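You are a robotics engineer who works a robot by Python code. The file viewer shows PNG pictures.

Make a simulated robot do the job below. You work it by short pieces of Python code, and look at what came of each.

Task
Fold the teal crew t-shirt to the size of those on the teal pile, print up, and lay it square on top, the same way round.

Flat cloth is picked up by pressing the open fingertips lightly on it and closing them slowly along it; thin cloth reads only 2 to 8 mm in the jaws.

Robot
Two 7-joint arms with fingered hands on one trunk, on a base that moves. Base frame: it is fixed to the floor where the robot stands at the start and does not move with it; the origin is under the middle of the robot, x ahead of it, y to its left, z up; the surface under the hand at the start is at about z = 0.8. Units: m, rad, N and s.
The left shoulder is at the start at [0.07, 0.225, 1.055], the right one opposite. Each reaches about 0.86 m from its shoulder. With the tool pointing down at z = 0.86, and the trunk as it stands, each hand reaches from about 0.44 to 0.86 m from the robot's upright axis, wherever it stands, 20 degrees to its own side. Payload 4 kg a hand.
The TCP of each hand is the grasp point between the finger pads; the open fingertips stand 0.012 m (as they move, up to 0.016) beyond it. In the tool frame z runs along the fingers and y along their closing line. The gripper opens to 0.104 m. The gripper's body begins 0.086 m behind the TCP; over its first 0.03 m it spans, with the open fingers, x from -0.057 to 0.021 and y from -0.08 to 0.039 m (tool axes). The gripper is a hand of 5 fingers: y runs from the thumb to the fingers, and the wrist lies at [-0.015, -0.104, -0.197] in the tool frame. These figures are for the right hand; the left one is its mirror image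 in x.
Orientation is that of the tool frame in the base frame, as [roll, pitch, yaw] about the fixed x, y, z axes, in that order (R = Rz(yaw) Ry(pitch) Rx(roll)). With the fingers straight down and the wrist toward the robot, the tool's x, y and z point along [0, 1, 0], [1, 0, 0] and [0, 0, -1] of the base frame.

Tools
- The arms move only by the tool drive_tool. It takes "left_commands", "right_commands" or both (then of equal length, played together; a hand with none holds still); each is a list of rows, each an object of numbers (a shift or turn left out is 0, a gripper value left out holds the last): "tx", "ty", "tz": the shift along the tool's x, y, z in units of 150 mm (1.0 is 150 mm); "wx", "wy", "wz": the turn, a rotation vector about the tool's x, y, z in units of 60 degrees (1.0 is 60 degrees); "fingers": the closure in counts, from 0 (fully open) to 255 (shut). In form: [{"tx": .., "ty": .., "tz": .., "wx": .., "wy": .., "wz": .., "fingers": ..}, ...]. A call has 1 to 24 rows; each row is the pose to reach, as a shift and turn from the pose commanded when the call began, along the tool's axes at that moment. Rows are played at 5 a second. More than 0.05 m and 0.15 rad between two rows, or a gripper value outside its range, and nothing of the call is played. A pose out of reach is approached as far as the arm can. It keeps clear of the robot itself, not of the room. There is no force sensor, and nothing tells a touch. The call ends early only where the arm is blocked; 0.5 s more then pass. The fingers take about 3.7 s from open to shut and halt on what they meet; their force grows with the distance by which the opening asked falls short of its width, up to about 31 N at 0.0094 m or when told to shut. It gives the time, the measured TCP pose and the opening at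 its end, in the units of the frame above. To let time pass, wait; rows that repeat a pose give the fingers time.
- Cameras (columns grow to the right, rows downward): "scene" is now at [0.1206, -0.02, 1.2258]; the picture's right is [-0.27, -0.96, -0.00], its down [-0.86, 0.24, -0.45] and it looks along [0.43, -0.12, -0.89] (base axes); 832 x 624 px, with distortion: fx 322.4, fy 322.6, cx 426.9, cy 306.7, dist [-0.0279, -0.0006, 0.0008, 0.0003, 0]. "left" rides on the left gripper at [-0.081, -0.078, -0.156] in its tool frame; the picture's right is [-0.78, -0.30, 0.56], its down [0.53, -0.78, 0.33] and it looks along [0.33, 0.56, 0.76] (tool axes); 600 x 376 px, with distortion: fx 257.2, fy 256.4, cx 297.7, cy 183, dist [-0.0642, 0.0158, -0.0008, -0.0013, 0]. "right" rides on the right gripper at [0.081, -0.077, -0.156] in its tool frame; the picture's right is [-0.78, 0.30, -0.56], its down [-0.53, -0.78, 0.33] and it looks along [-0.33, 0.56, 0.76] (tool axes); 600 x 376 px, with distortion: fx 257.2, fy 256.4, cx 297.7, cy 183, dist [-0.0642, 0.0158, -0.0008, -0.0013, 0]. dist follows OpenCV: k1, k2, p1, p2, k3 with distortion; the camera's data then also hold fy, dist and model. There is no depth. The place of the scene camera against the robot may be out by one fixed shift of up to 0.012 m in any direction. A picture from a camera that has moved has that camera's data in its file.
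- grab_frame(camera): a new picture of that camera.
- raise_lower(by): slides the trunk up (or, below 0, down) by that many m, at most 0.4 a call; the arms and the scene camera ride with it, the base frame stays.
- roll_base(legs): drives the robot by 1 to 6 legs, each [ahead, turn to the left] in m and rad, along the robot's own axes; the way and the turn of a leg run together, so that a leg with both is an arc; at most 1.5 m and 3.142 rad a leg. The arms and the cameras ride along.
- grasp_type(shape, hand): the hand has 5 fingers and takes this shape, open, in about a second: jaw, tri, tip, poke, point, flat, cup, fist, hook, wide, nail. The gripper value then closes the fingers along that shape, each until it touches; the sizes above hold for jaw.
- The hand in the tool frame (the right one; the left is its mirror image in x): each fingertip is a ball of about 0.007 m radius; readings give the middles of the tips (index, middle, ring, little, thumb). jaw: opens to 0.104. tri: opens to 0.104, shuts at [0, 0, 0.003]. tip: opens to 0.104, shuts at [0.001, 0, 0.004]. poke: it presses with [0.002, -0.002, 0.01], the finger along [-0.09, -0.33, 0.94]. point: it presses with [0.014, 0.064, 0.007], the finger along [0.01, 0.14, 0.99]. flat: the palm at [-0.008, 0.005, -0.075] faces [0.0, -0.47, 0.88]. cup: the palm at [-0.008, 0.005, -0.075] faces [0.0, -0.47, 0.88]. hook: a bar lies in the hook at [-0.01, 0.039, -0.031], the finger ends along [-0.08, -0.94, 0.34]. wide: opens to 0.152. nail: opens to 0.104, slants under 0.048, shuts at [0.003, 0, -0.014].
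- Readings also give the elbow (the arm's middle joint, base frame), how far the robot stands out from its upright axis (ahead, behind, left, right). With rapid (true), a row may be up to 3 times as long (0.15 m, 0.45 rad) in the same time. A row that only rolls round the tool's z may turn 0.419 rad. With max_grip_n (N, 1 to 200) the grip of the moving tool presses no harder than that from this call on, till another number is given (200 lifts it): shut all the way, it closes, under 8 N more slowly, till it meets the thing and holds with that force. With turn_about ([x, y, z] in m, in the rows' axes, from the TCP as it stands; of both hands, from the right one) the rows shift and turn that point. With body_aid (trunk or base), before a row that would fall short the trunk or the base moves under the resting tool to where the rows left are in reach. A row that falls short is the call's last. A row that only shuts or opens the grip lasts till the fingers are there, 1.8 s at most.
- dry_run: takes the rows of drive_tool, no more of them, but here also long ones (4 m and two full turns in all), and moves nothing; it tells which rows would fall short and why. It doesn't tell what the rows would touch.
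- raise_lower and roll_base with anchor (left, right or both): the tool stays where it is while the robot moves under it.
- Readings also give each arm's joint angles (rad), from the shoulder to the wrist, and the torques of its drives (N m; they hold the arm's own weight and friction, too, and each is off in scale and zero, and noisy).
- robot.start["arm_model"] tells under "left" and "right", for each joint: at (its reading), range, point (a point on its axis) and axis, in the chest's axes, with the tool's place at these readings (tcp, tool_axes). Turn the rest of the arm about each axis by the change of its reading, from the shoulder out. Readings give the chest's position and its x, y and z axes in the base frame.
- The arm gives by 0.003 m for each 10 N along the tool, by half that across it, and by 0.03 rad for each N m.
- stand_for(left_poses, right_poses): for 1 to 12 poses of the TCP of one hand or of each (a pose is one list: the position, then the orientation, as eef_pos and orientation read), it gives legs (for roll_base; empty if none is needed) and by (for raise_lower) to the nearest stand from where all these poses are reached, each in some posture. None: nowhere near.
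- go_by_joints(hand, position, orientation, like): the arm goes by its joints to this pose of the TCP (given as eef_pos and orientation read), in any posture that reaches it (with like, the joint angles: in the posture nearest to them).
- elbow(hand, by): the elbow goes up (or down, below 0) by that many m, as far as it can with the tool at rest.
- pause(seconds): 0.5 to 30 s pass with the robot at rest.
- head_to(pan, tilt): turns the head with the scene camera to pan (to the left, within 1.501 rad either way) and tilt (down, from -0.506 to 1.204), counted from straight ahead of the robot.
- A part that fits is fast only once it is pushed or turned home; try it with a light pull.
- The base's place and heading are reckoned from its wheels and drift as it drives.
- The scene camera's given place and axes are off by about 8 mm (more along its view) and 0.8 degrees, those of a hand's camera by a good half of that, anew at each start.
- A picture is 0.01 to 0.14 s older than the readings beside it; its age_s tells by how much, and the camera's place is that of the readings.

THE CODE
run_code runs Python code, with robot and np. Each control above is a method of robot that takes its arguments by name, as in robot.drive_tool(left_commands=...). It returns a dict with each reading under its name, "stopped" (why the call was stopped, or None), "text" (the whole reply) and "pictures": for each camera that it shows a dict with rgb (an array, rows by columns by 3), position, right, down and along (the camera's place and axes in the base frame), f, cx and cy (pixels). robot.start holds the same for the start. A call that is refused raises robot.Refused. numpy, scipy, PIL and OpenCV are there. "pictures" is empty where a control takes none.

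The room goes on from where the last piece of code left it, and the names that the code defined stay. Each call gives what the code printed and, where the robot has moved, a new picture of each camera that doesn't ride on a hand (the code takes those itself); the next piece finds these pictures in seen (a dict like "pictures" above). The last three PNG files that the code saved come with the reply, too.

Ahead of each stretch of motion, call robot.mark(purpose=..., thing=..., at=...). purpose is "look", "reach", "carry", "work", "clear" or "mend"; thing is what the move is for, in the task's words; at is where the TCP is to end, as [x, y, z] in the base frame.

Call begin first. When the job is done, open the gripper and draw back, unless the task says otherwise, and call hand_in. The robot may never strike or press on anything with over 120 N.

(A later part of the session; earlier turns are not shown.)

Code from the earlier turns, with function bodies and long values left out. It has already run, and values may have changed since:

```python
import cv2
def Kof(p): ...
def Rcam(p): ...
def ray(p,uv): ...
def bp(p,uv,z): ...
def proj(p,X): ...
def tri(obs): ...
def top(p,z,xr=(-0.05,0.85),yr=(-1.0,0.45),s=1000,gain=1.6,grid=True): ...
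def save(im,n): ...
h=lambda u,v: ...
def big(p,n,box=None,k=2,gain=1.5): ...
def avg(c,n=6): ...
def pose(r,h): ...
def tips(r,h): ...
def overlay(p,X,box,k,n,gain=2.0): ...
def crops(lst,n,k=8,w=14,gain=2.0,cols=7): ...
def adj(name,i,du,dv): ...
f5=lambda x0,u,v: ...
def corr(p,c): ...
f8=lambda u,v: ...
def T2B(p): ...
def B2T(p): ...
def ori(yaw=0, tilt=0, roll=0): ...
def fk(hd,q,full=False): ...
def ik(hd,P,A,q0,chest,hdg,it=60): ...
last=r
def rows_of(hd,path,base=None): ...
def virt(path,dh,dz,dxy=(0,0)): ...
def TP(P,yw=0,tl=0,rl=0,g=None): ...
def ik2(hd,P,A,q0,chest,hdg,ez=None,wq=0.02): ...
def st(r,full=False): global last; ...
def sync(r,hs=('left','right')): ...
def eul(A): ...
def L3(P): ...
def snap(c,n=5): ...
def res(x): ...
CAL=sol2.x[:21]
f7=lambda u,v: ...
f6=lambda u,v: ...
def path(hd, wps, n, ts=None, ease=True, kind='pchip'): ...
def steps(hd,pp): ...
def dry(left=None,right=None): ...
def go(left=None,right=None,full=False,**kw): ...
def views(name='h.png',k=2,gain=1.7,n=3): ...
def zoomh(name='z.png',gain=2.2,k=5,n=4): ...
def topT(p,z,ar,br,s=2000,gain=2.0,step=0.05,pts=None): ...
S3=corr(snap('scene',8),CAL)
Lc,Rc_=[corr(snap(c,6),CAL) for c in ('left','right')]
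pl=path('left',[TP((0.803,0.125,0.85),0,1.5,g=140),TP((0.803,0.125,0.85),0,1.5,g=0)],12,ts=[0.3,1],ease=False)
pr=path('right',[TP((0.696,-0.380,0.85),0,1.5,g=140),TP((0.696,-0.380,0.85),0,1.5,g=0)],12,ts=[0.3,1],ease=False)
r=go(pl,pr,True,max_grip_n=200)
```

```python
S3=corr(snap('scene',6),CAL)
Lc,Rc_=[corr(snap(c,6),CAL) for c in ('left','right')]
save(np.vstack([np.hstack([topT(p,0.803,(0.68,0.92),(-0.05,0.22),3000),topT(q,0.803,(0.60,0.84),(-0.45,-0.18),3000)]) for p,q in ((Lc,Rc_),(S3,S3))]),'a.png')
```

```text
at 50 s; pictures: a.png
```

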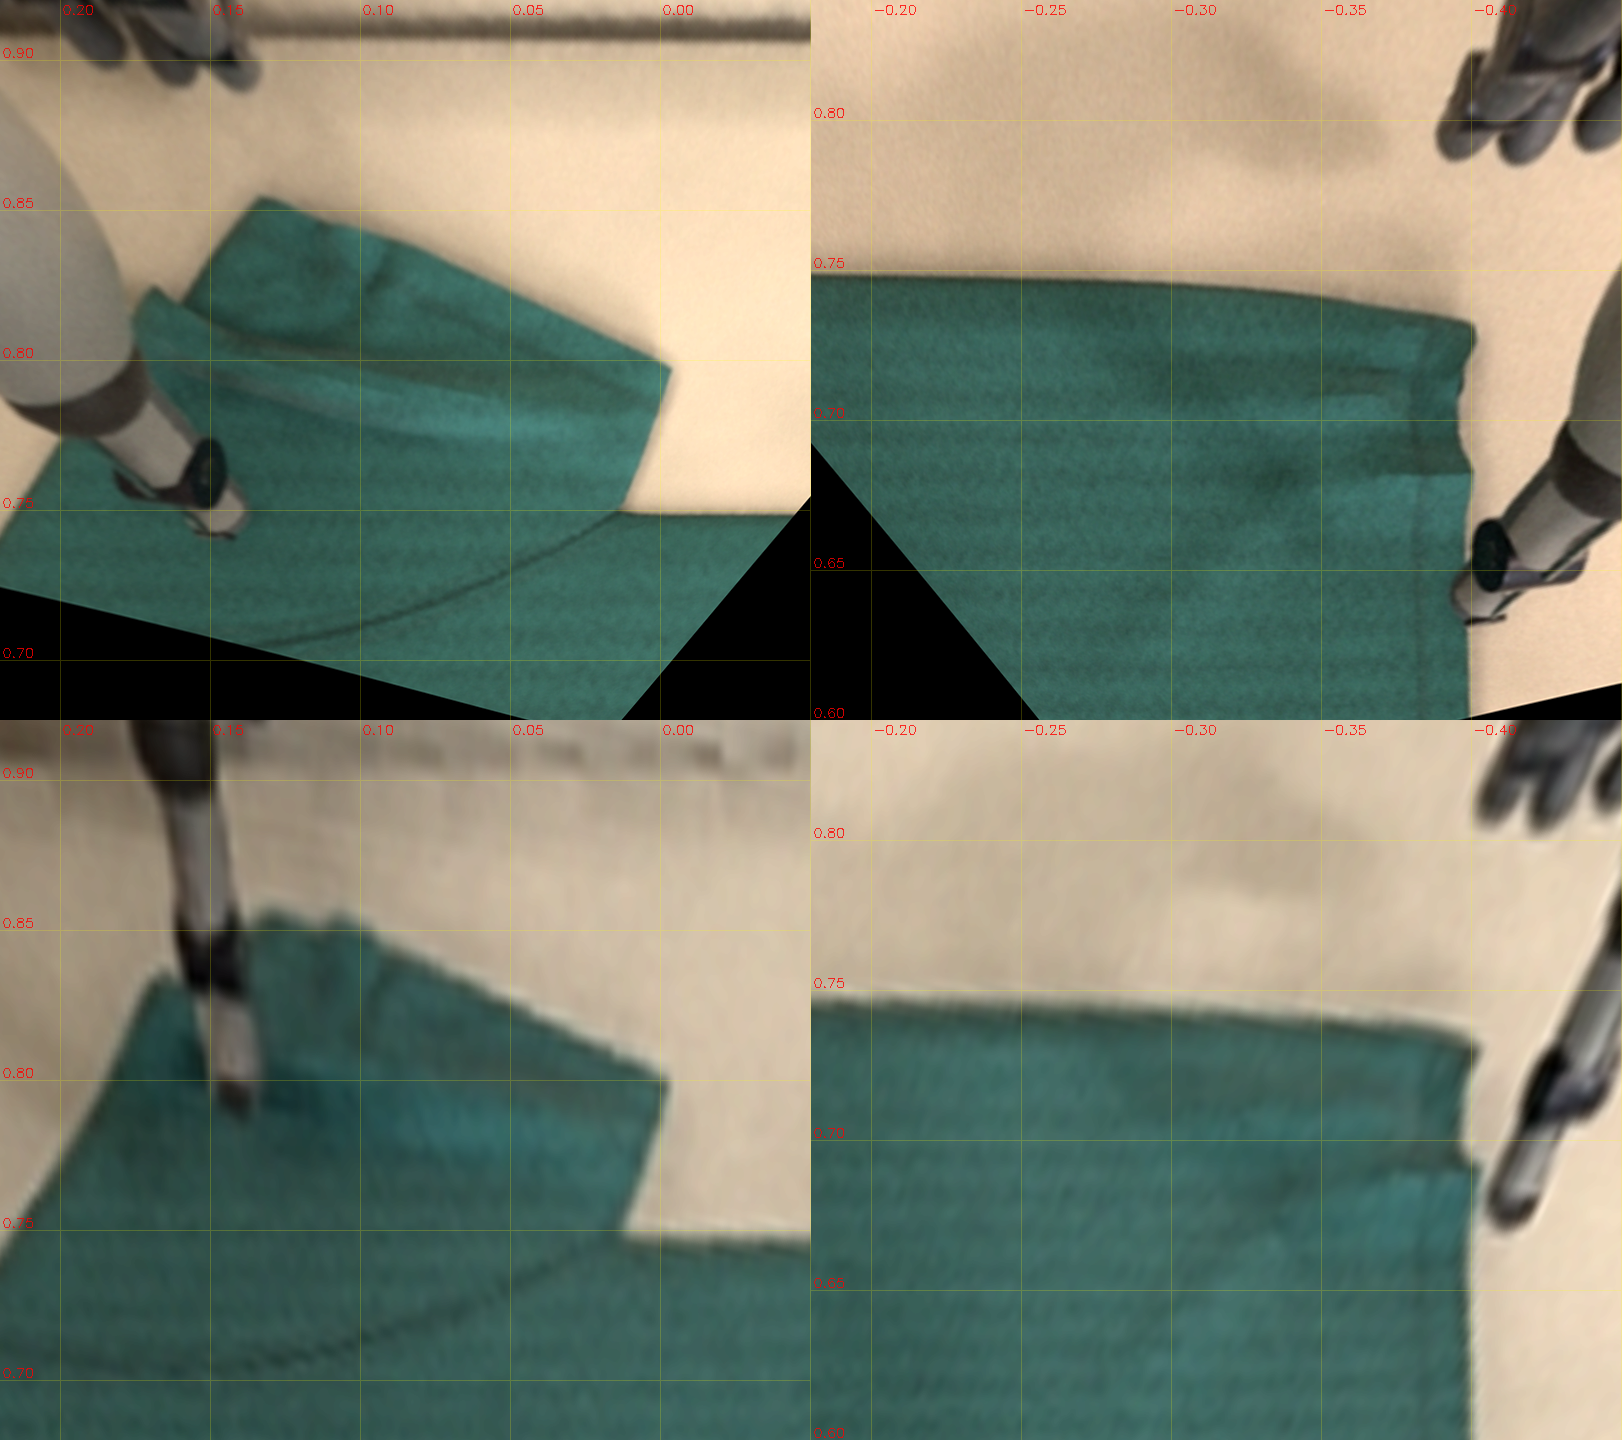

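```python
robot.mark(purpose="mend",thing="far sleeve and far hem corner of the teal t-shirt",at=L3(T2B((0.803,0.125,0.809))))
pl=path('left',[TP((0.803,0.125,0.832),0,1.6,g=150),TP((0.803,0.125,0.809),0,1.6,g=150)],17,ts=[0.7,1],ease=False)
pr=path('right',[TP((0.701,-0.378,0.830),0,1.6,g=165),TP((0.701,-0.378,0.809),0,1.6,g=165)],17,ts=[0.7,1],ease=False)
r=go(pl,pr,True)
print(B2T(tips(r,'left')),B2T(tips(r,'right')))
zoomh('z1.png',n=2)
```

```text
t 54.7 stopped None base [-0.0025, 0.0005, -0.347] chest [-0.0017, 0.0007, 1.1148]
  left T [0.8024 0.1243 0.8143] err [-0.6 -0.7  5.3] [-0.004  0.001  0.002] w 0.0432 elbow [0.41 0.26 0.98] q [1.101, 0.353, -0.775, 0.848, 0.529, -1.082, 0.508]
     tips [[-0.0061, 0.0285, 0.0043], [0.0108, 0.0285, 0.004], [0.0283, 0.0297, -0.0003], [0.0431, 0.0309, -0.0129], [-0.0009, -0.0296, 0.0029]] tq [15.74, -0.29, 3.18, 3.2, -0.09, -0.22, -0.2]
  right T [ 0.7007 -0.3778  0.8145] err [-0.3  0.2  5.5] [ 0.005 -0.001 -0.003] w 0.036 elbow [ 0.29 -0.43  1.04] q [1.307, 0.525, -1.377, 0.892, 1.208, -0.815, 0.25]
     tips [[0.0066, 0.025, 0.004], [-0.0114, 0.0261, 0.0036], [-0.026, 0.0265, 0.0007], [-0.0437, 0.0276, -0.0123], [-0.0013, -0.0257, 0.003]] tq [15.95, 0.51, 3.22, 0.41, -0.07, 0.19, -0.12]
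[[0.831  0.1182 0.8108]
 [0.8309 0.1351 0.811 ]
 [0.832  0.1527 0.8153]
 [0.8328 0.1675 0.8279]
 [0.7729 0.1233 0.8106]] [[ 0.7258 -0.3712  0.8112]
 [ 0.7269 -0.3892  0.8116]
 [ 0.7272 -0.4038  0.8144]
 [ 0.7279 -0.4216  0.8273]
 [ 0.6751 -0.379   0.8108]]
at 55 s; pictures: scene, z1.png
```

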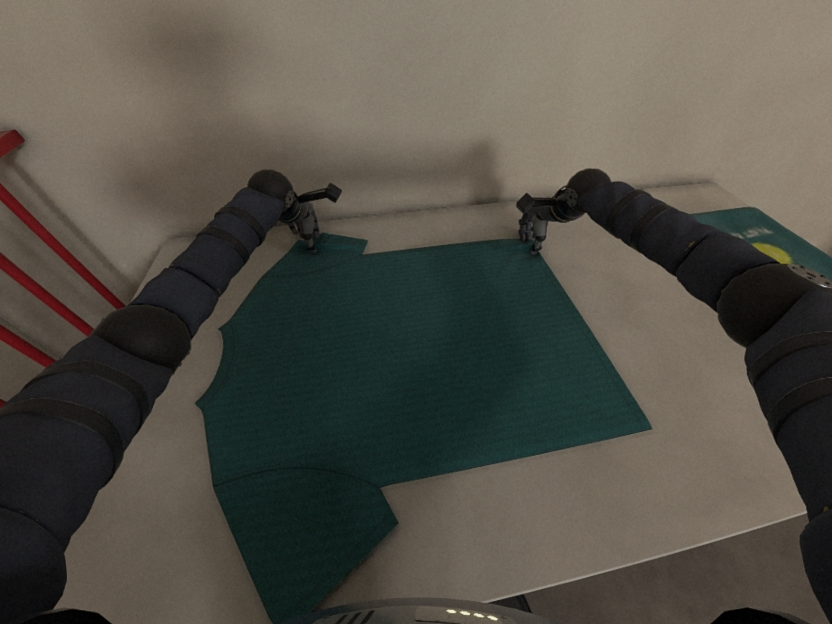

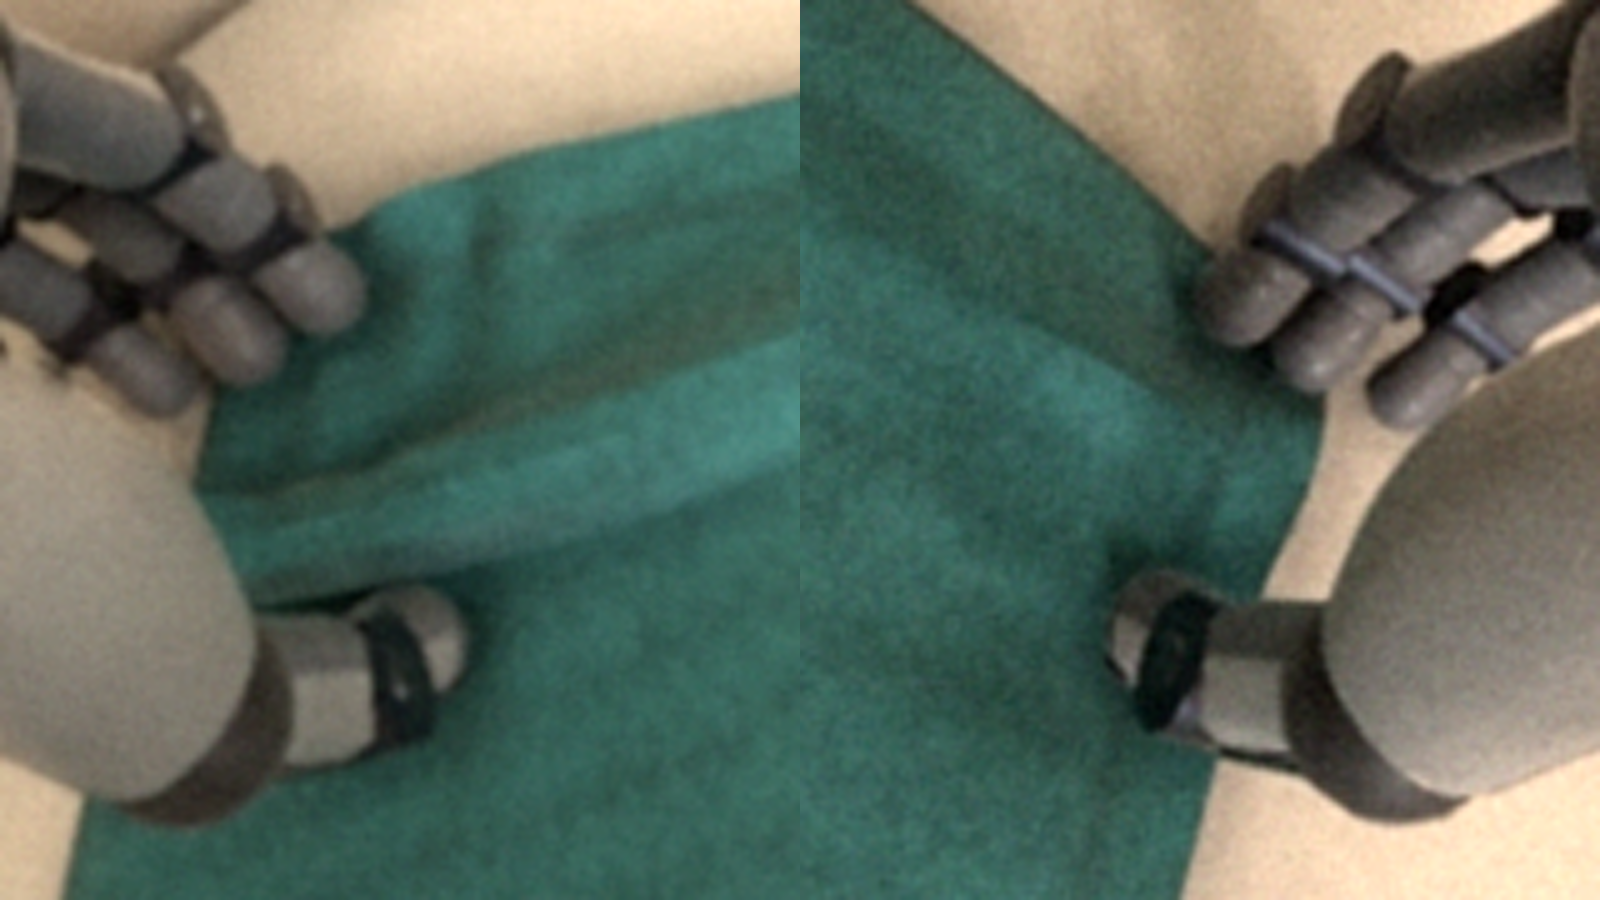

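```python
pl=path('left',[TP((0.803,0.125,0.809),0,0.4,g=150),TP((0.792,0.125,0.8095),0,0.6,g=248)],12,ts=[0.17,1],ease=False)
pr=path('right',[TP((0.701,-0.378,0.809),0,-0.2,g=165),TP((0.691,-0.378,0.8095),0,0.2,g=248)],12,ts=[0.17,1],ease=False)
r=go(pl,pr,True)
print(B2T(tips(r,'left')),B2T(tips(r,'right')))
zoomh('z1.png',n=2)
```

```text
t 59.2 stopped None base [-0.0025, 0.0004, -0.347] chest [-0.001, 0.0004, 1.1146]
  left T [0.7922 0.1247 0.8132] err [ 0.2 -0.3  3.7] [-0.004 -0.006 -0.001] w 0.0117 elbow [0.4  0.27 0.98] q [1.073, 0.379, -0.771, 0.922, 0.527, -1.121, 0.527]
     tips [[-0.0082, 0.0148, 0.0047], [0.0103, 0.011, 0.0032], [0.0264, 0.0102, -0.0003], [0.0416, 0.0119, -0.0124], [-0.0034, 0.0024, -0.0032]] tq [15.45, 0.74, 3.66, 4.64, -0.17, -0.32, -0.12]
  right T [ 0.6918 -0.3767  0.8133] err [0.8 1.3 3.8] [ 0.003 -0.004  0.002] w 0.0099 elbow [ 0.28 -0.44  1.04] q [1.306, 0.55, -1.381, 0.939, 1.199, -0.843, 0.271]
     tips [[0.0054, 0.0135, 0.0033], [-0.0107, 0.0097, 0.0023], [-0.0273, 0.0092, -0.0003], [-0.0426, 0.0098, -0.0119], [0.0019, 0.0008, -0.0017]] tq [16.66, 1.59, 4.38, 0.9, -0.36, 0.15, -0.09]
[[0.8071 0.1165 0.8088]
 [0.8033 0.135  0.8102]
 [0.8024 0.1511 0.8136]
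 [0.8039 0.1664 0.8257]
 [0.7946 0.1214 0.8165]] [[ 0.7053 -0.3712  0.8101]
 [ 0.7016 -0.3874  0.811 ]
 [ 0.7011 -0.404   0.8136]
 [ 0.7016 -0.4193  0.8251]
 [ 0.6926 -0.3748  0.815 ]]
at 59 s; pictures: scene, z1.png
```

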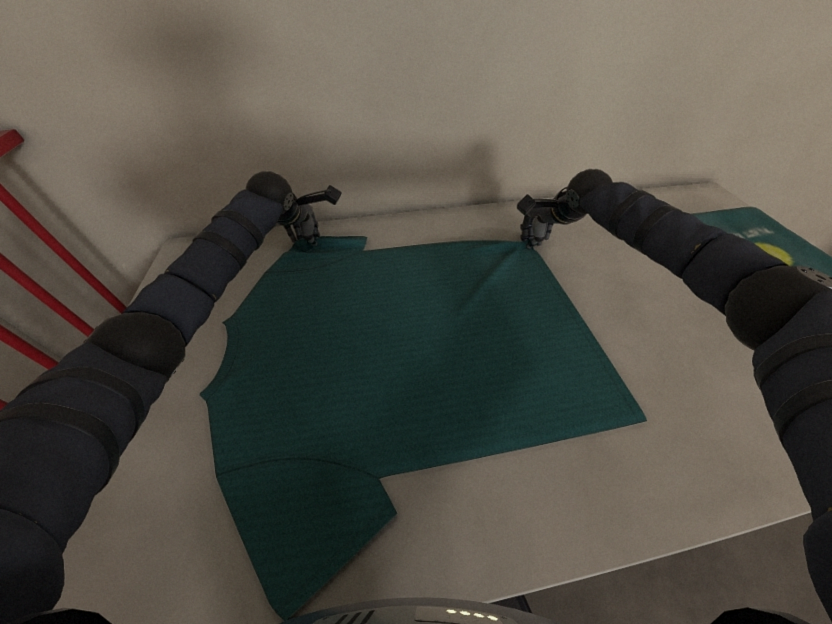

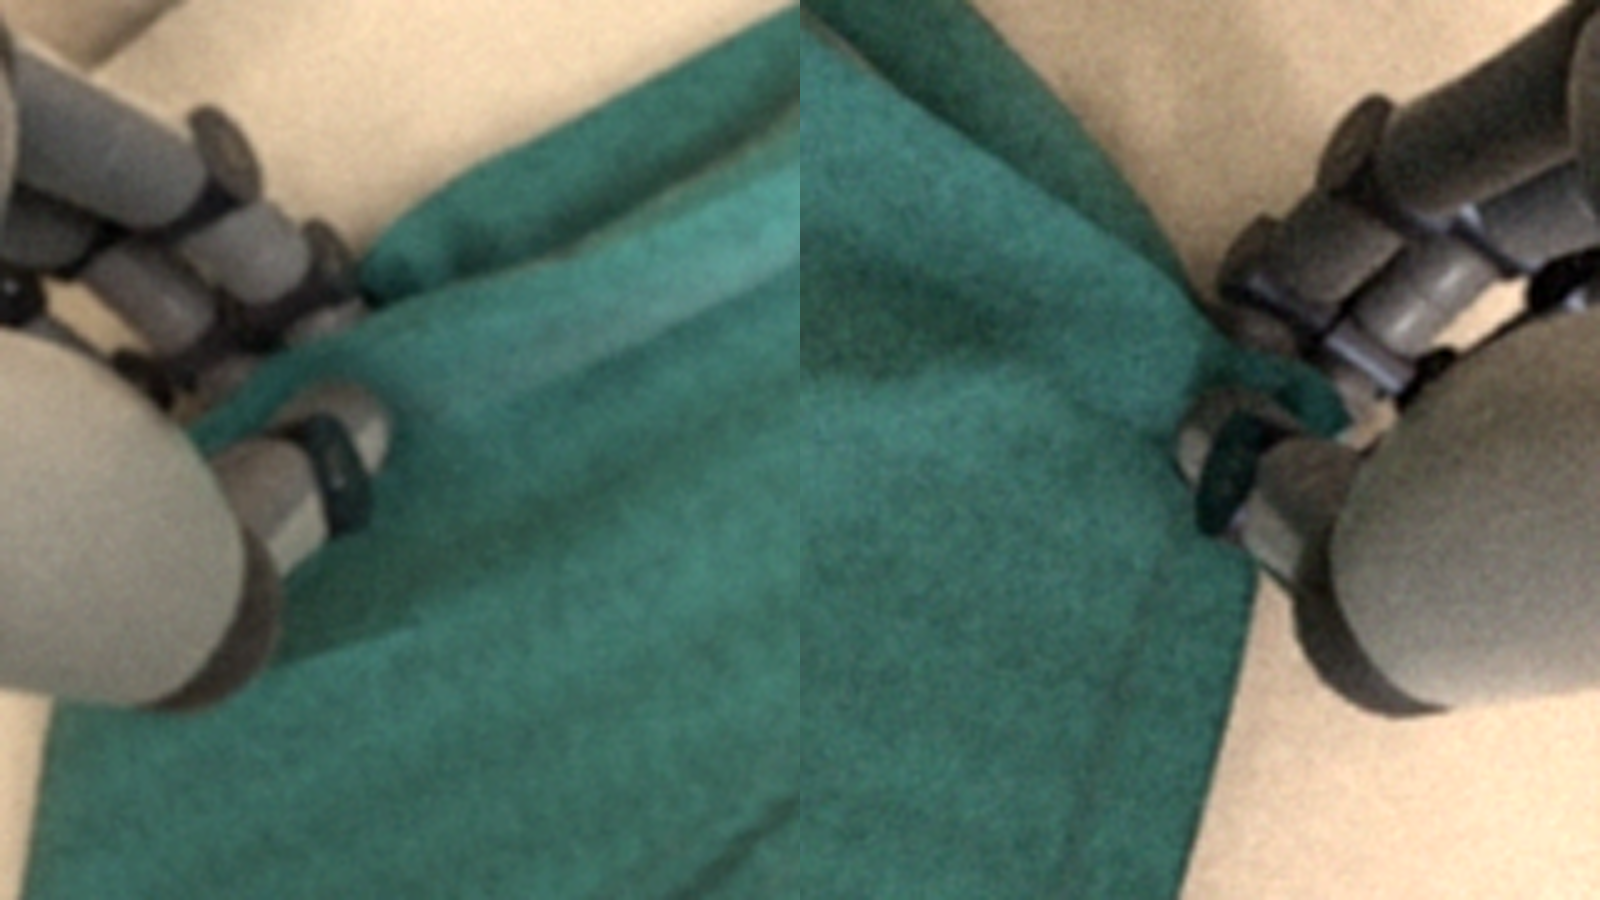

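```python
S4=corr(snap('scene',3),CAL)
save(topT(S4,0.8025,(0.08,0.92),(-0.5,0.4),1500,1.8),'a.png')
robot.mark(purpose="work",thing="fold the far side of the teal t-shirt in",at=L3(T2B((0.775,0.125,0.86))))
pl=path('left',[TP((0.778,0.125,0.858),0,2)],5); pr=path('right',[TP((0.684,-0.380,0.836),0,3)],5)
r=go(pl,pr,True)
Lc,Rc_=views(n=2)
```

```text
t 61.2 stopped None base [-0.0025, 0.0005, -0.347] chest [0.0003, -0.0, 1.1152]
  left T [0.7778 0.1251 0.8579] err [-0.2  0.1 -0.1] [-0.005 -0.001  0.   ] w 0.0058 elbow [0.4  0.29 0.99] q [1.086, 0.45, -0.778, 1.107, 0.548, -1.239, 0.585]
     tips [[-0.0067, 0.0139, 0.0043], [0.0108, 0.0096, 0.0044], [0.0268, 0.006, 0.0004], [0.043, 0.0077, -0.0116], [-0.0025, 0.0008, -0.0008]] tq [18.35, 0.82, 5.75, 4.71, -0.48, 0.41, -0.05]
  right T [ 0.6843 -0.3805  0.836 ] err [ 0.3 -0.5  0. ] [0.    0.002 0.001] w 0.0043 elbow [ 0.27 -0.46  1.05] q [1.318, 0.627, -1.372, 1.073, 1.148, -0.848, 0.344]
     tips [[0.0061, 0.0104, 0.004], [-0.0114, 0.0087, 0.0035], [-0.0267, 0.0044, 0.0013], [-0.0427, 0.0056, -0.0118], [0.0008, -0.0046, 0.0005]] tq [20.08, 1.32, 6.27, 0.96, -0.21, 0.87, -0.08]
at 61 s; pictures: scene, a.png, h.png
```

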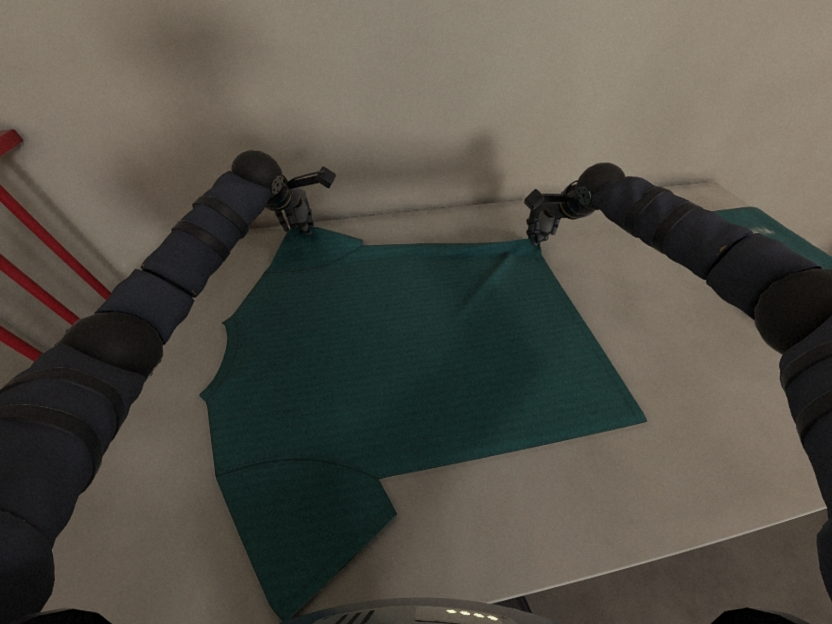

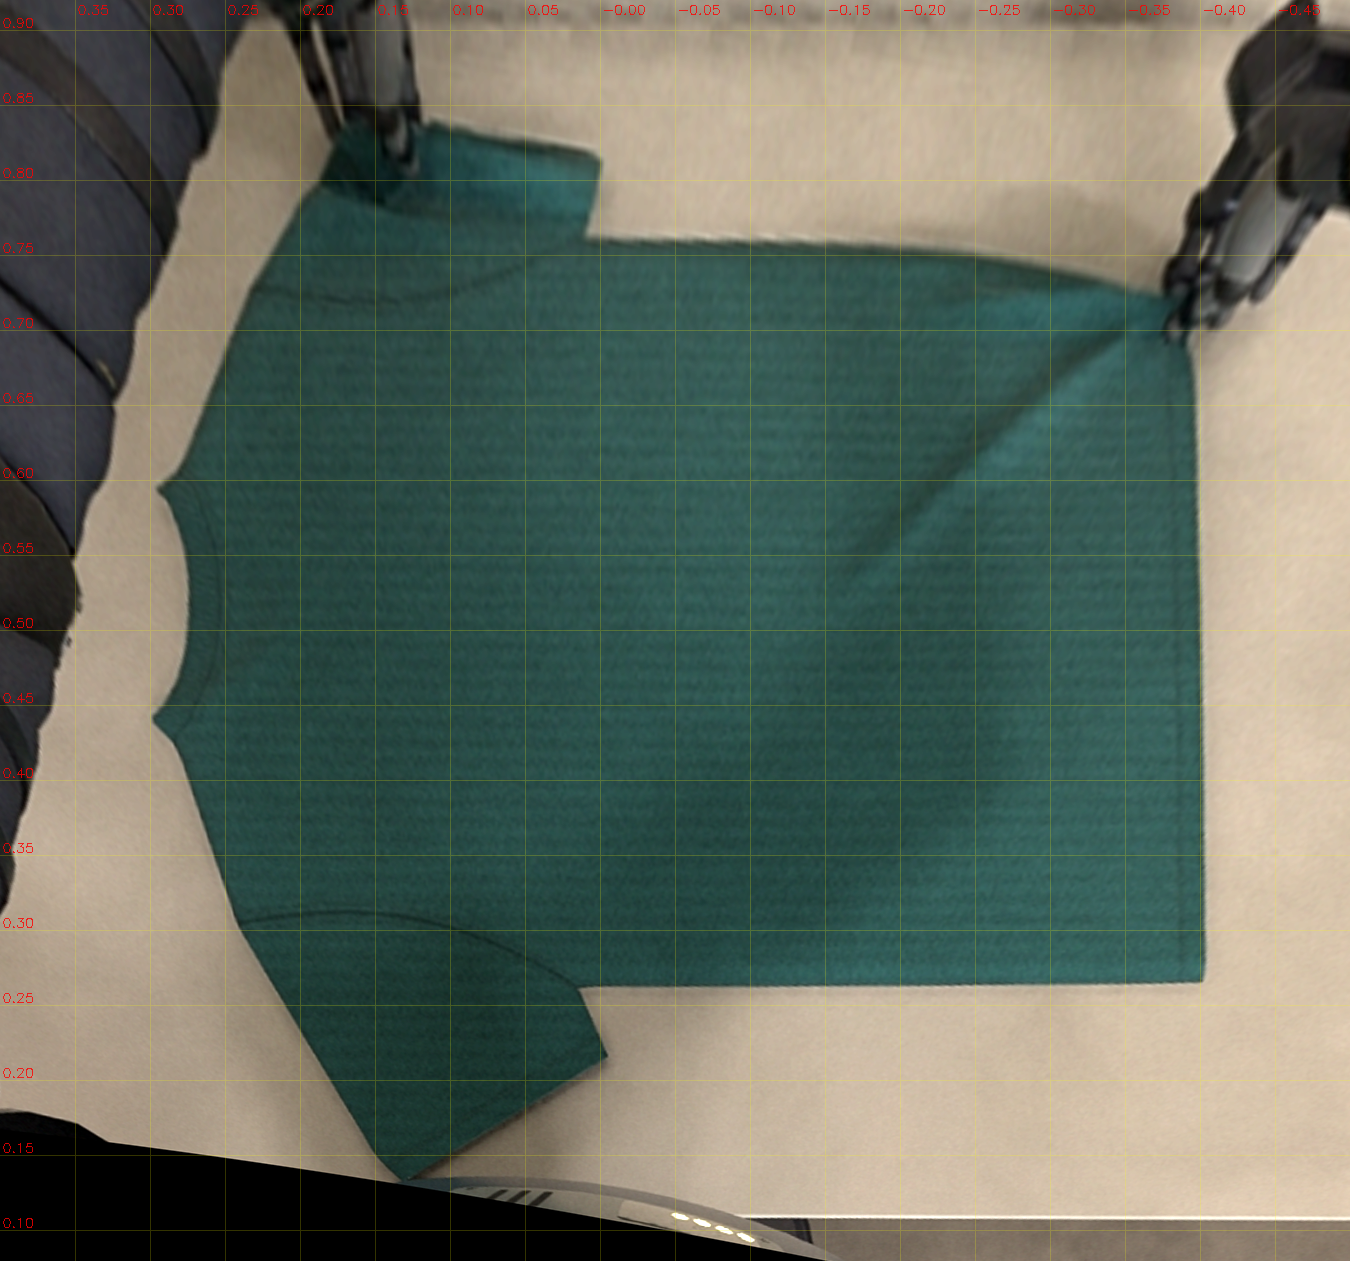

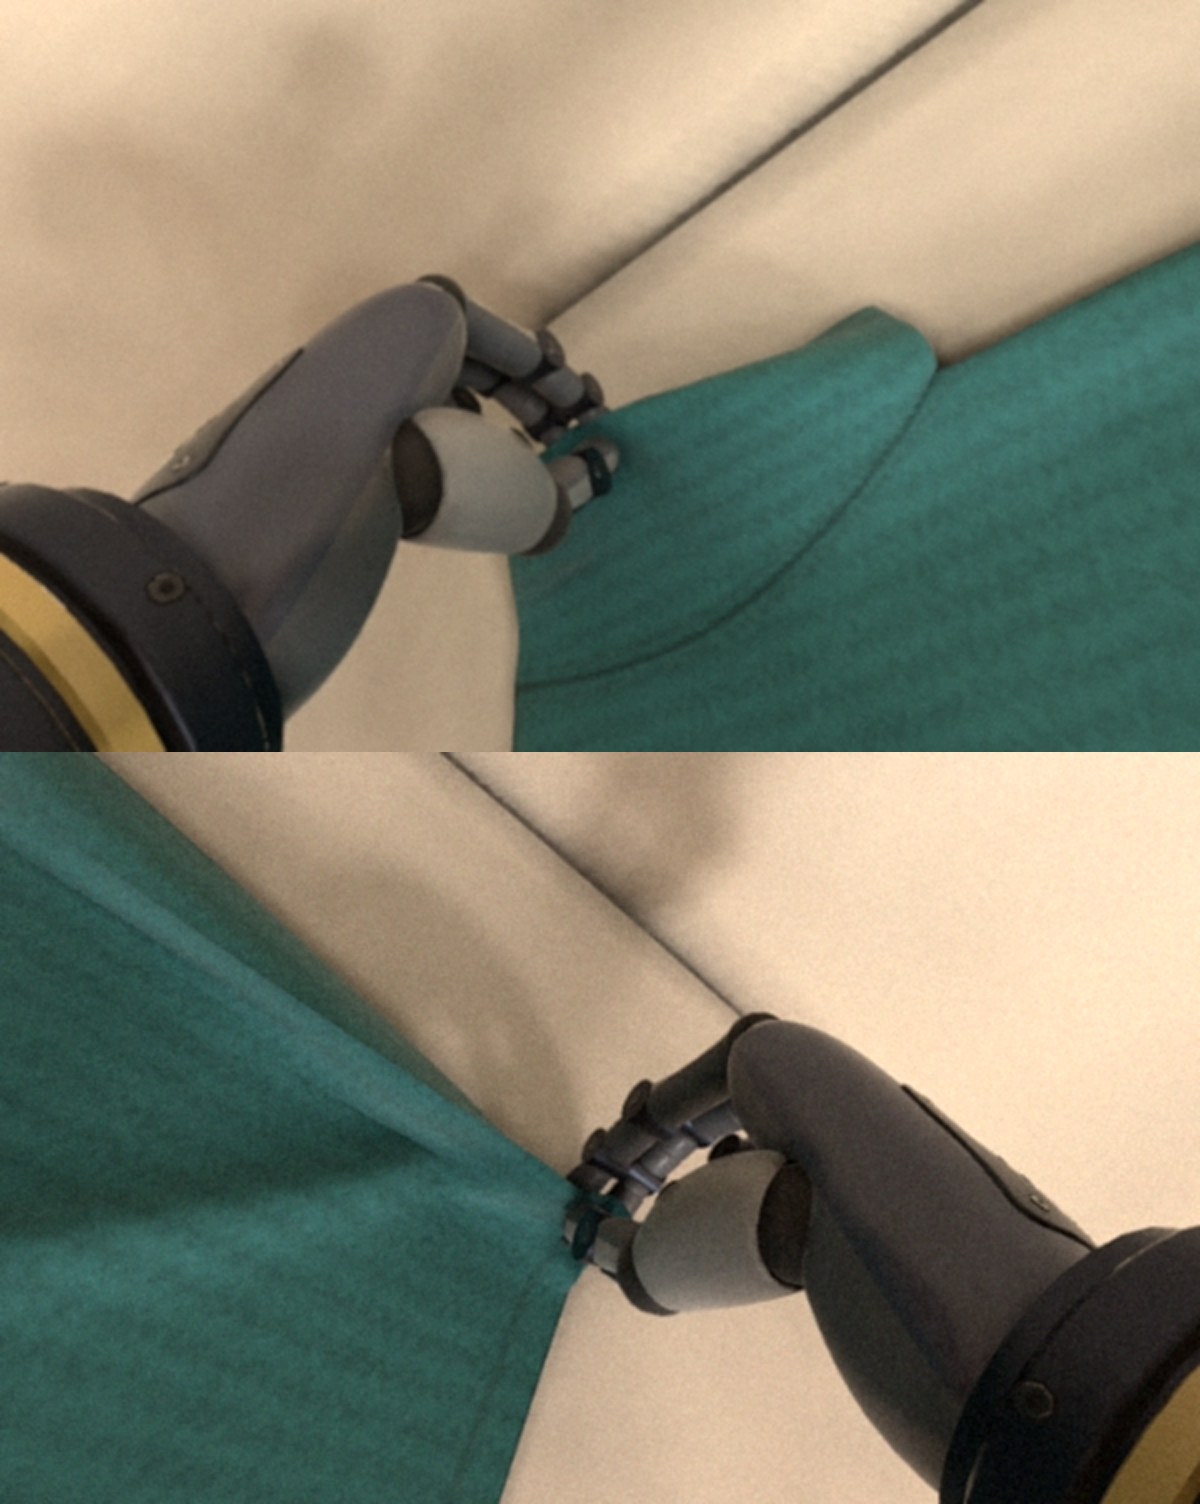

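```python
robot.mark(purpose="work",thing="fold the far side of the teal t-shirt in",at=L3(T2B((0.56,0.125,0.885))))
pl=path('left',[TP((0.715,0.125,0.905),0,6),TP((0.64,0.126,0.93),0,11),TP((0.56,0.127,0.89),0,17)],14,ts=[0.33,0.66,1])
pr=path('right',[TP((0.655,-0.383,0.86),0,10),TP((0.625,-0.386,0.875),0,18),TP((0.605,-0.387,0.86),0,26)],14,ts=[0.33,0.66,1])
dry(pl,pr)
r=go(pl,pr,False)
Lc,Rc_=views(n=2)
S4=corr(snap('scene',3),CAL); big(S4,'a.png',(150,150,700,500),3,1.9)
```

```text
every row is in reach
left max step [0.022 0.024]
right max step [0.01  0.038]
t 64.7 stopped None base [-0.0025, 0.0005, -0.347] chest [0.0, -0.0001, 1.1158]
  left T [0.559  0.1261 0.8901] err [-1.  -0.9  0.1] [-0.003 -0.003  0.   ] w 0.0024 elbow [0.3  0.41 0.94] q [0.648, 0.829, -0.749, 2.265, 0.251, -1.571, 1.091]
  right T [ 0.605  -0.3874  0.8599] err [-0.  -0.4 -0.1] [-0.003 -0.003  0.   ] w 0.0007 elbow [ 0.14 -0.53  1.03] q [1.037, 1.028, -1.246, 1.726, 0.438, -0.599, 0.988]
at 66 s; pictures: scene, h.png, a.png
```

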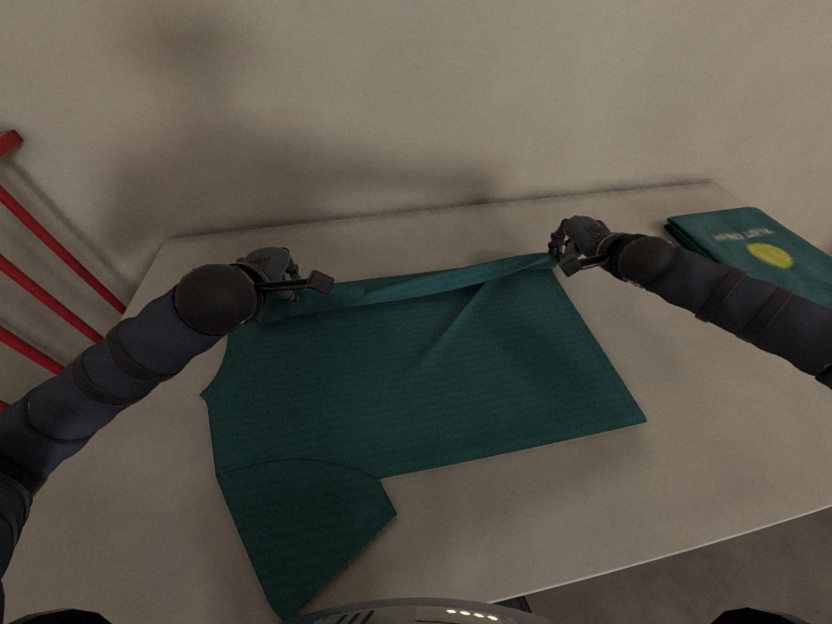

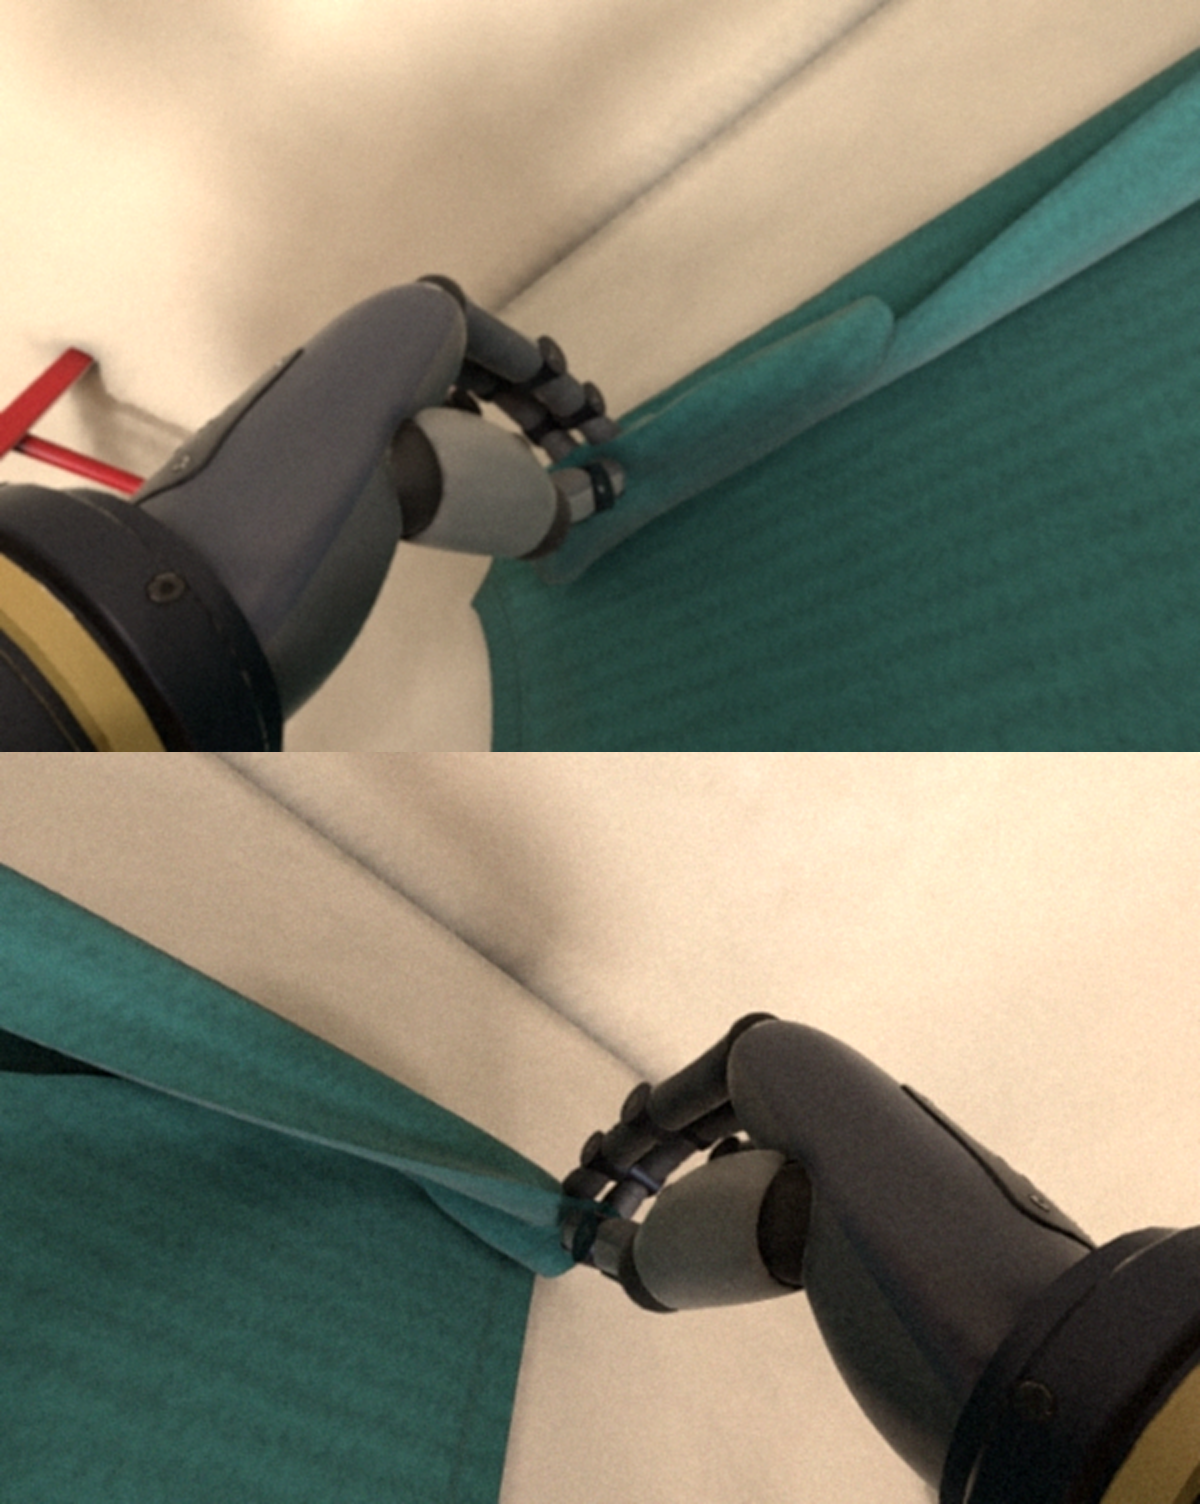

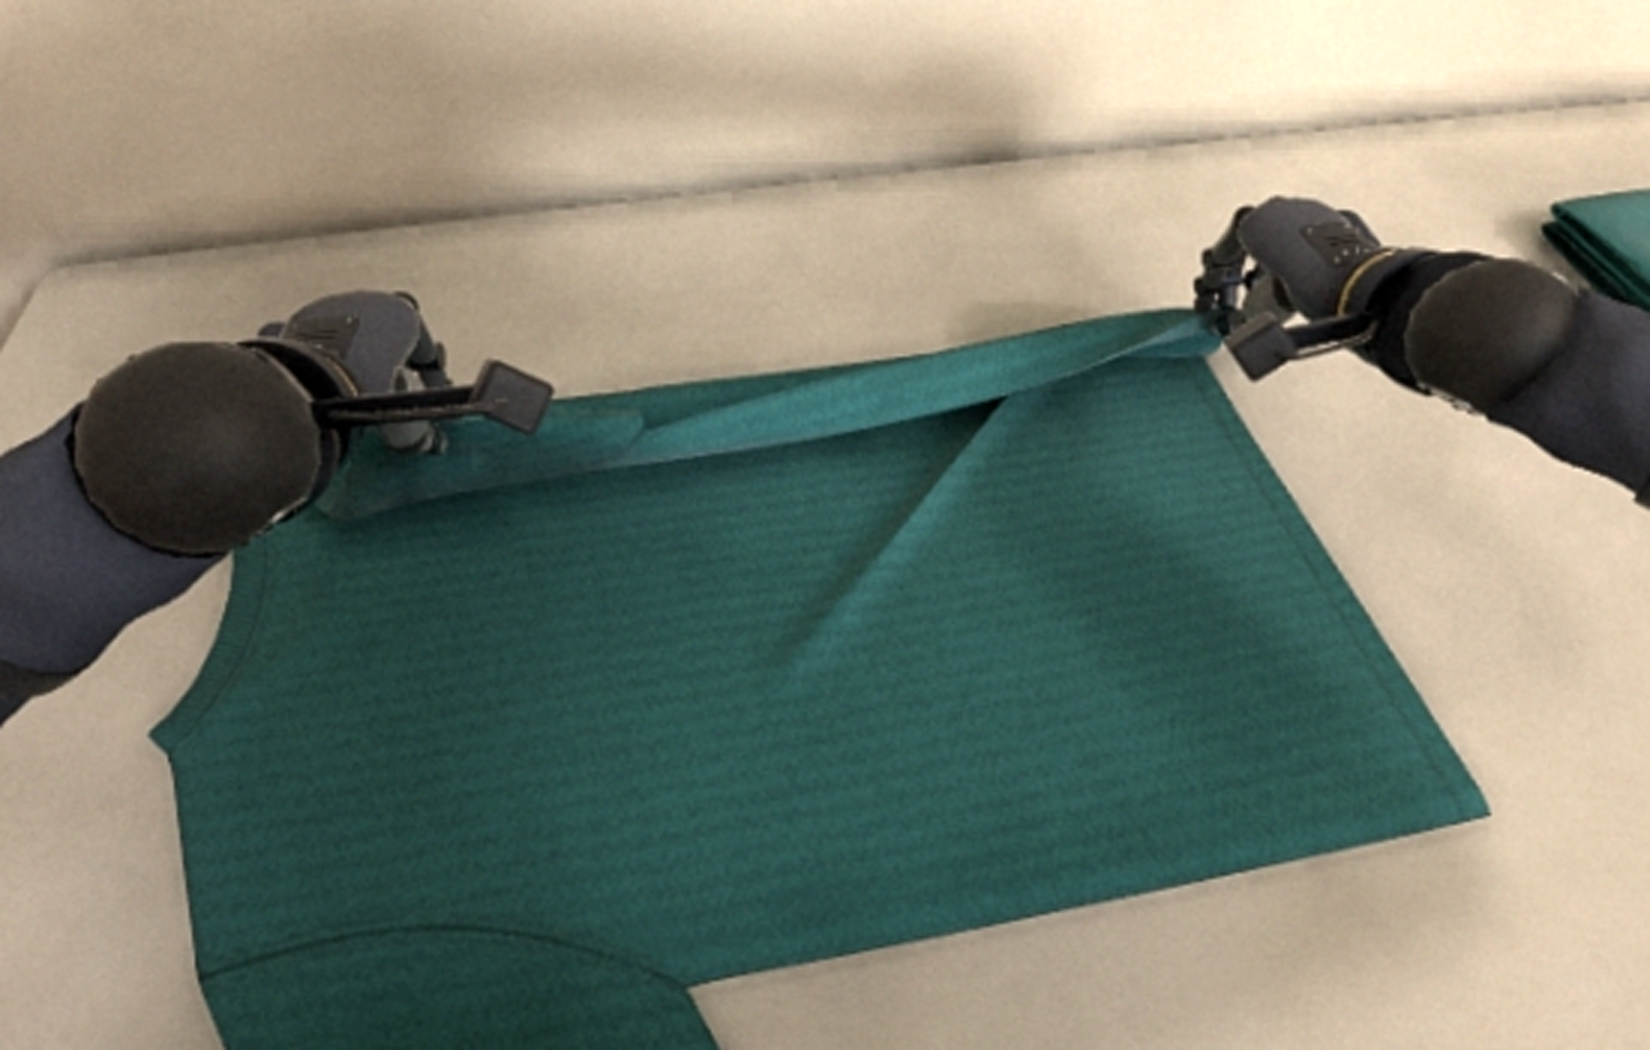

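```python
print(last['left_fingertips'],last['right_fingertips'])
save(topT(S4,0.81,(0.35,0.85),(-0.5,0.4),1800,1.9),'a.png')
zoomh('z1.png',n=2)
big(Rc_,'b.png',(0,0,330,376),3,2.0)
```

```text
[[-0.0064, 0.0097, 0.0044], [0.0108, 0.0089, 0.0039], [0.027, 0.0044, 0.0009], [0.0434, 0.0057, -0.0115], [-0.0004, -0.0071, 0.0017]] [[0.0057, 0.0098, 0.0038], [-0.0111, 0.0081, 0.0043], [-0.0273, 0.0028, 0.0004], [-0.0425, 0.0057, -0.0118], [0.0001, -0.0075, 0.0034]]
at 66 s; pictures: a.png, z1.png, b.png
```

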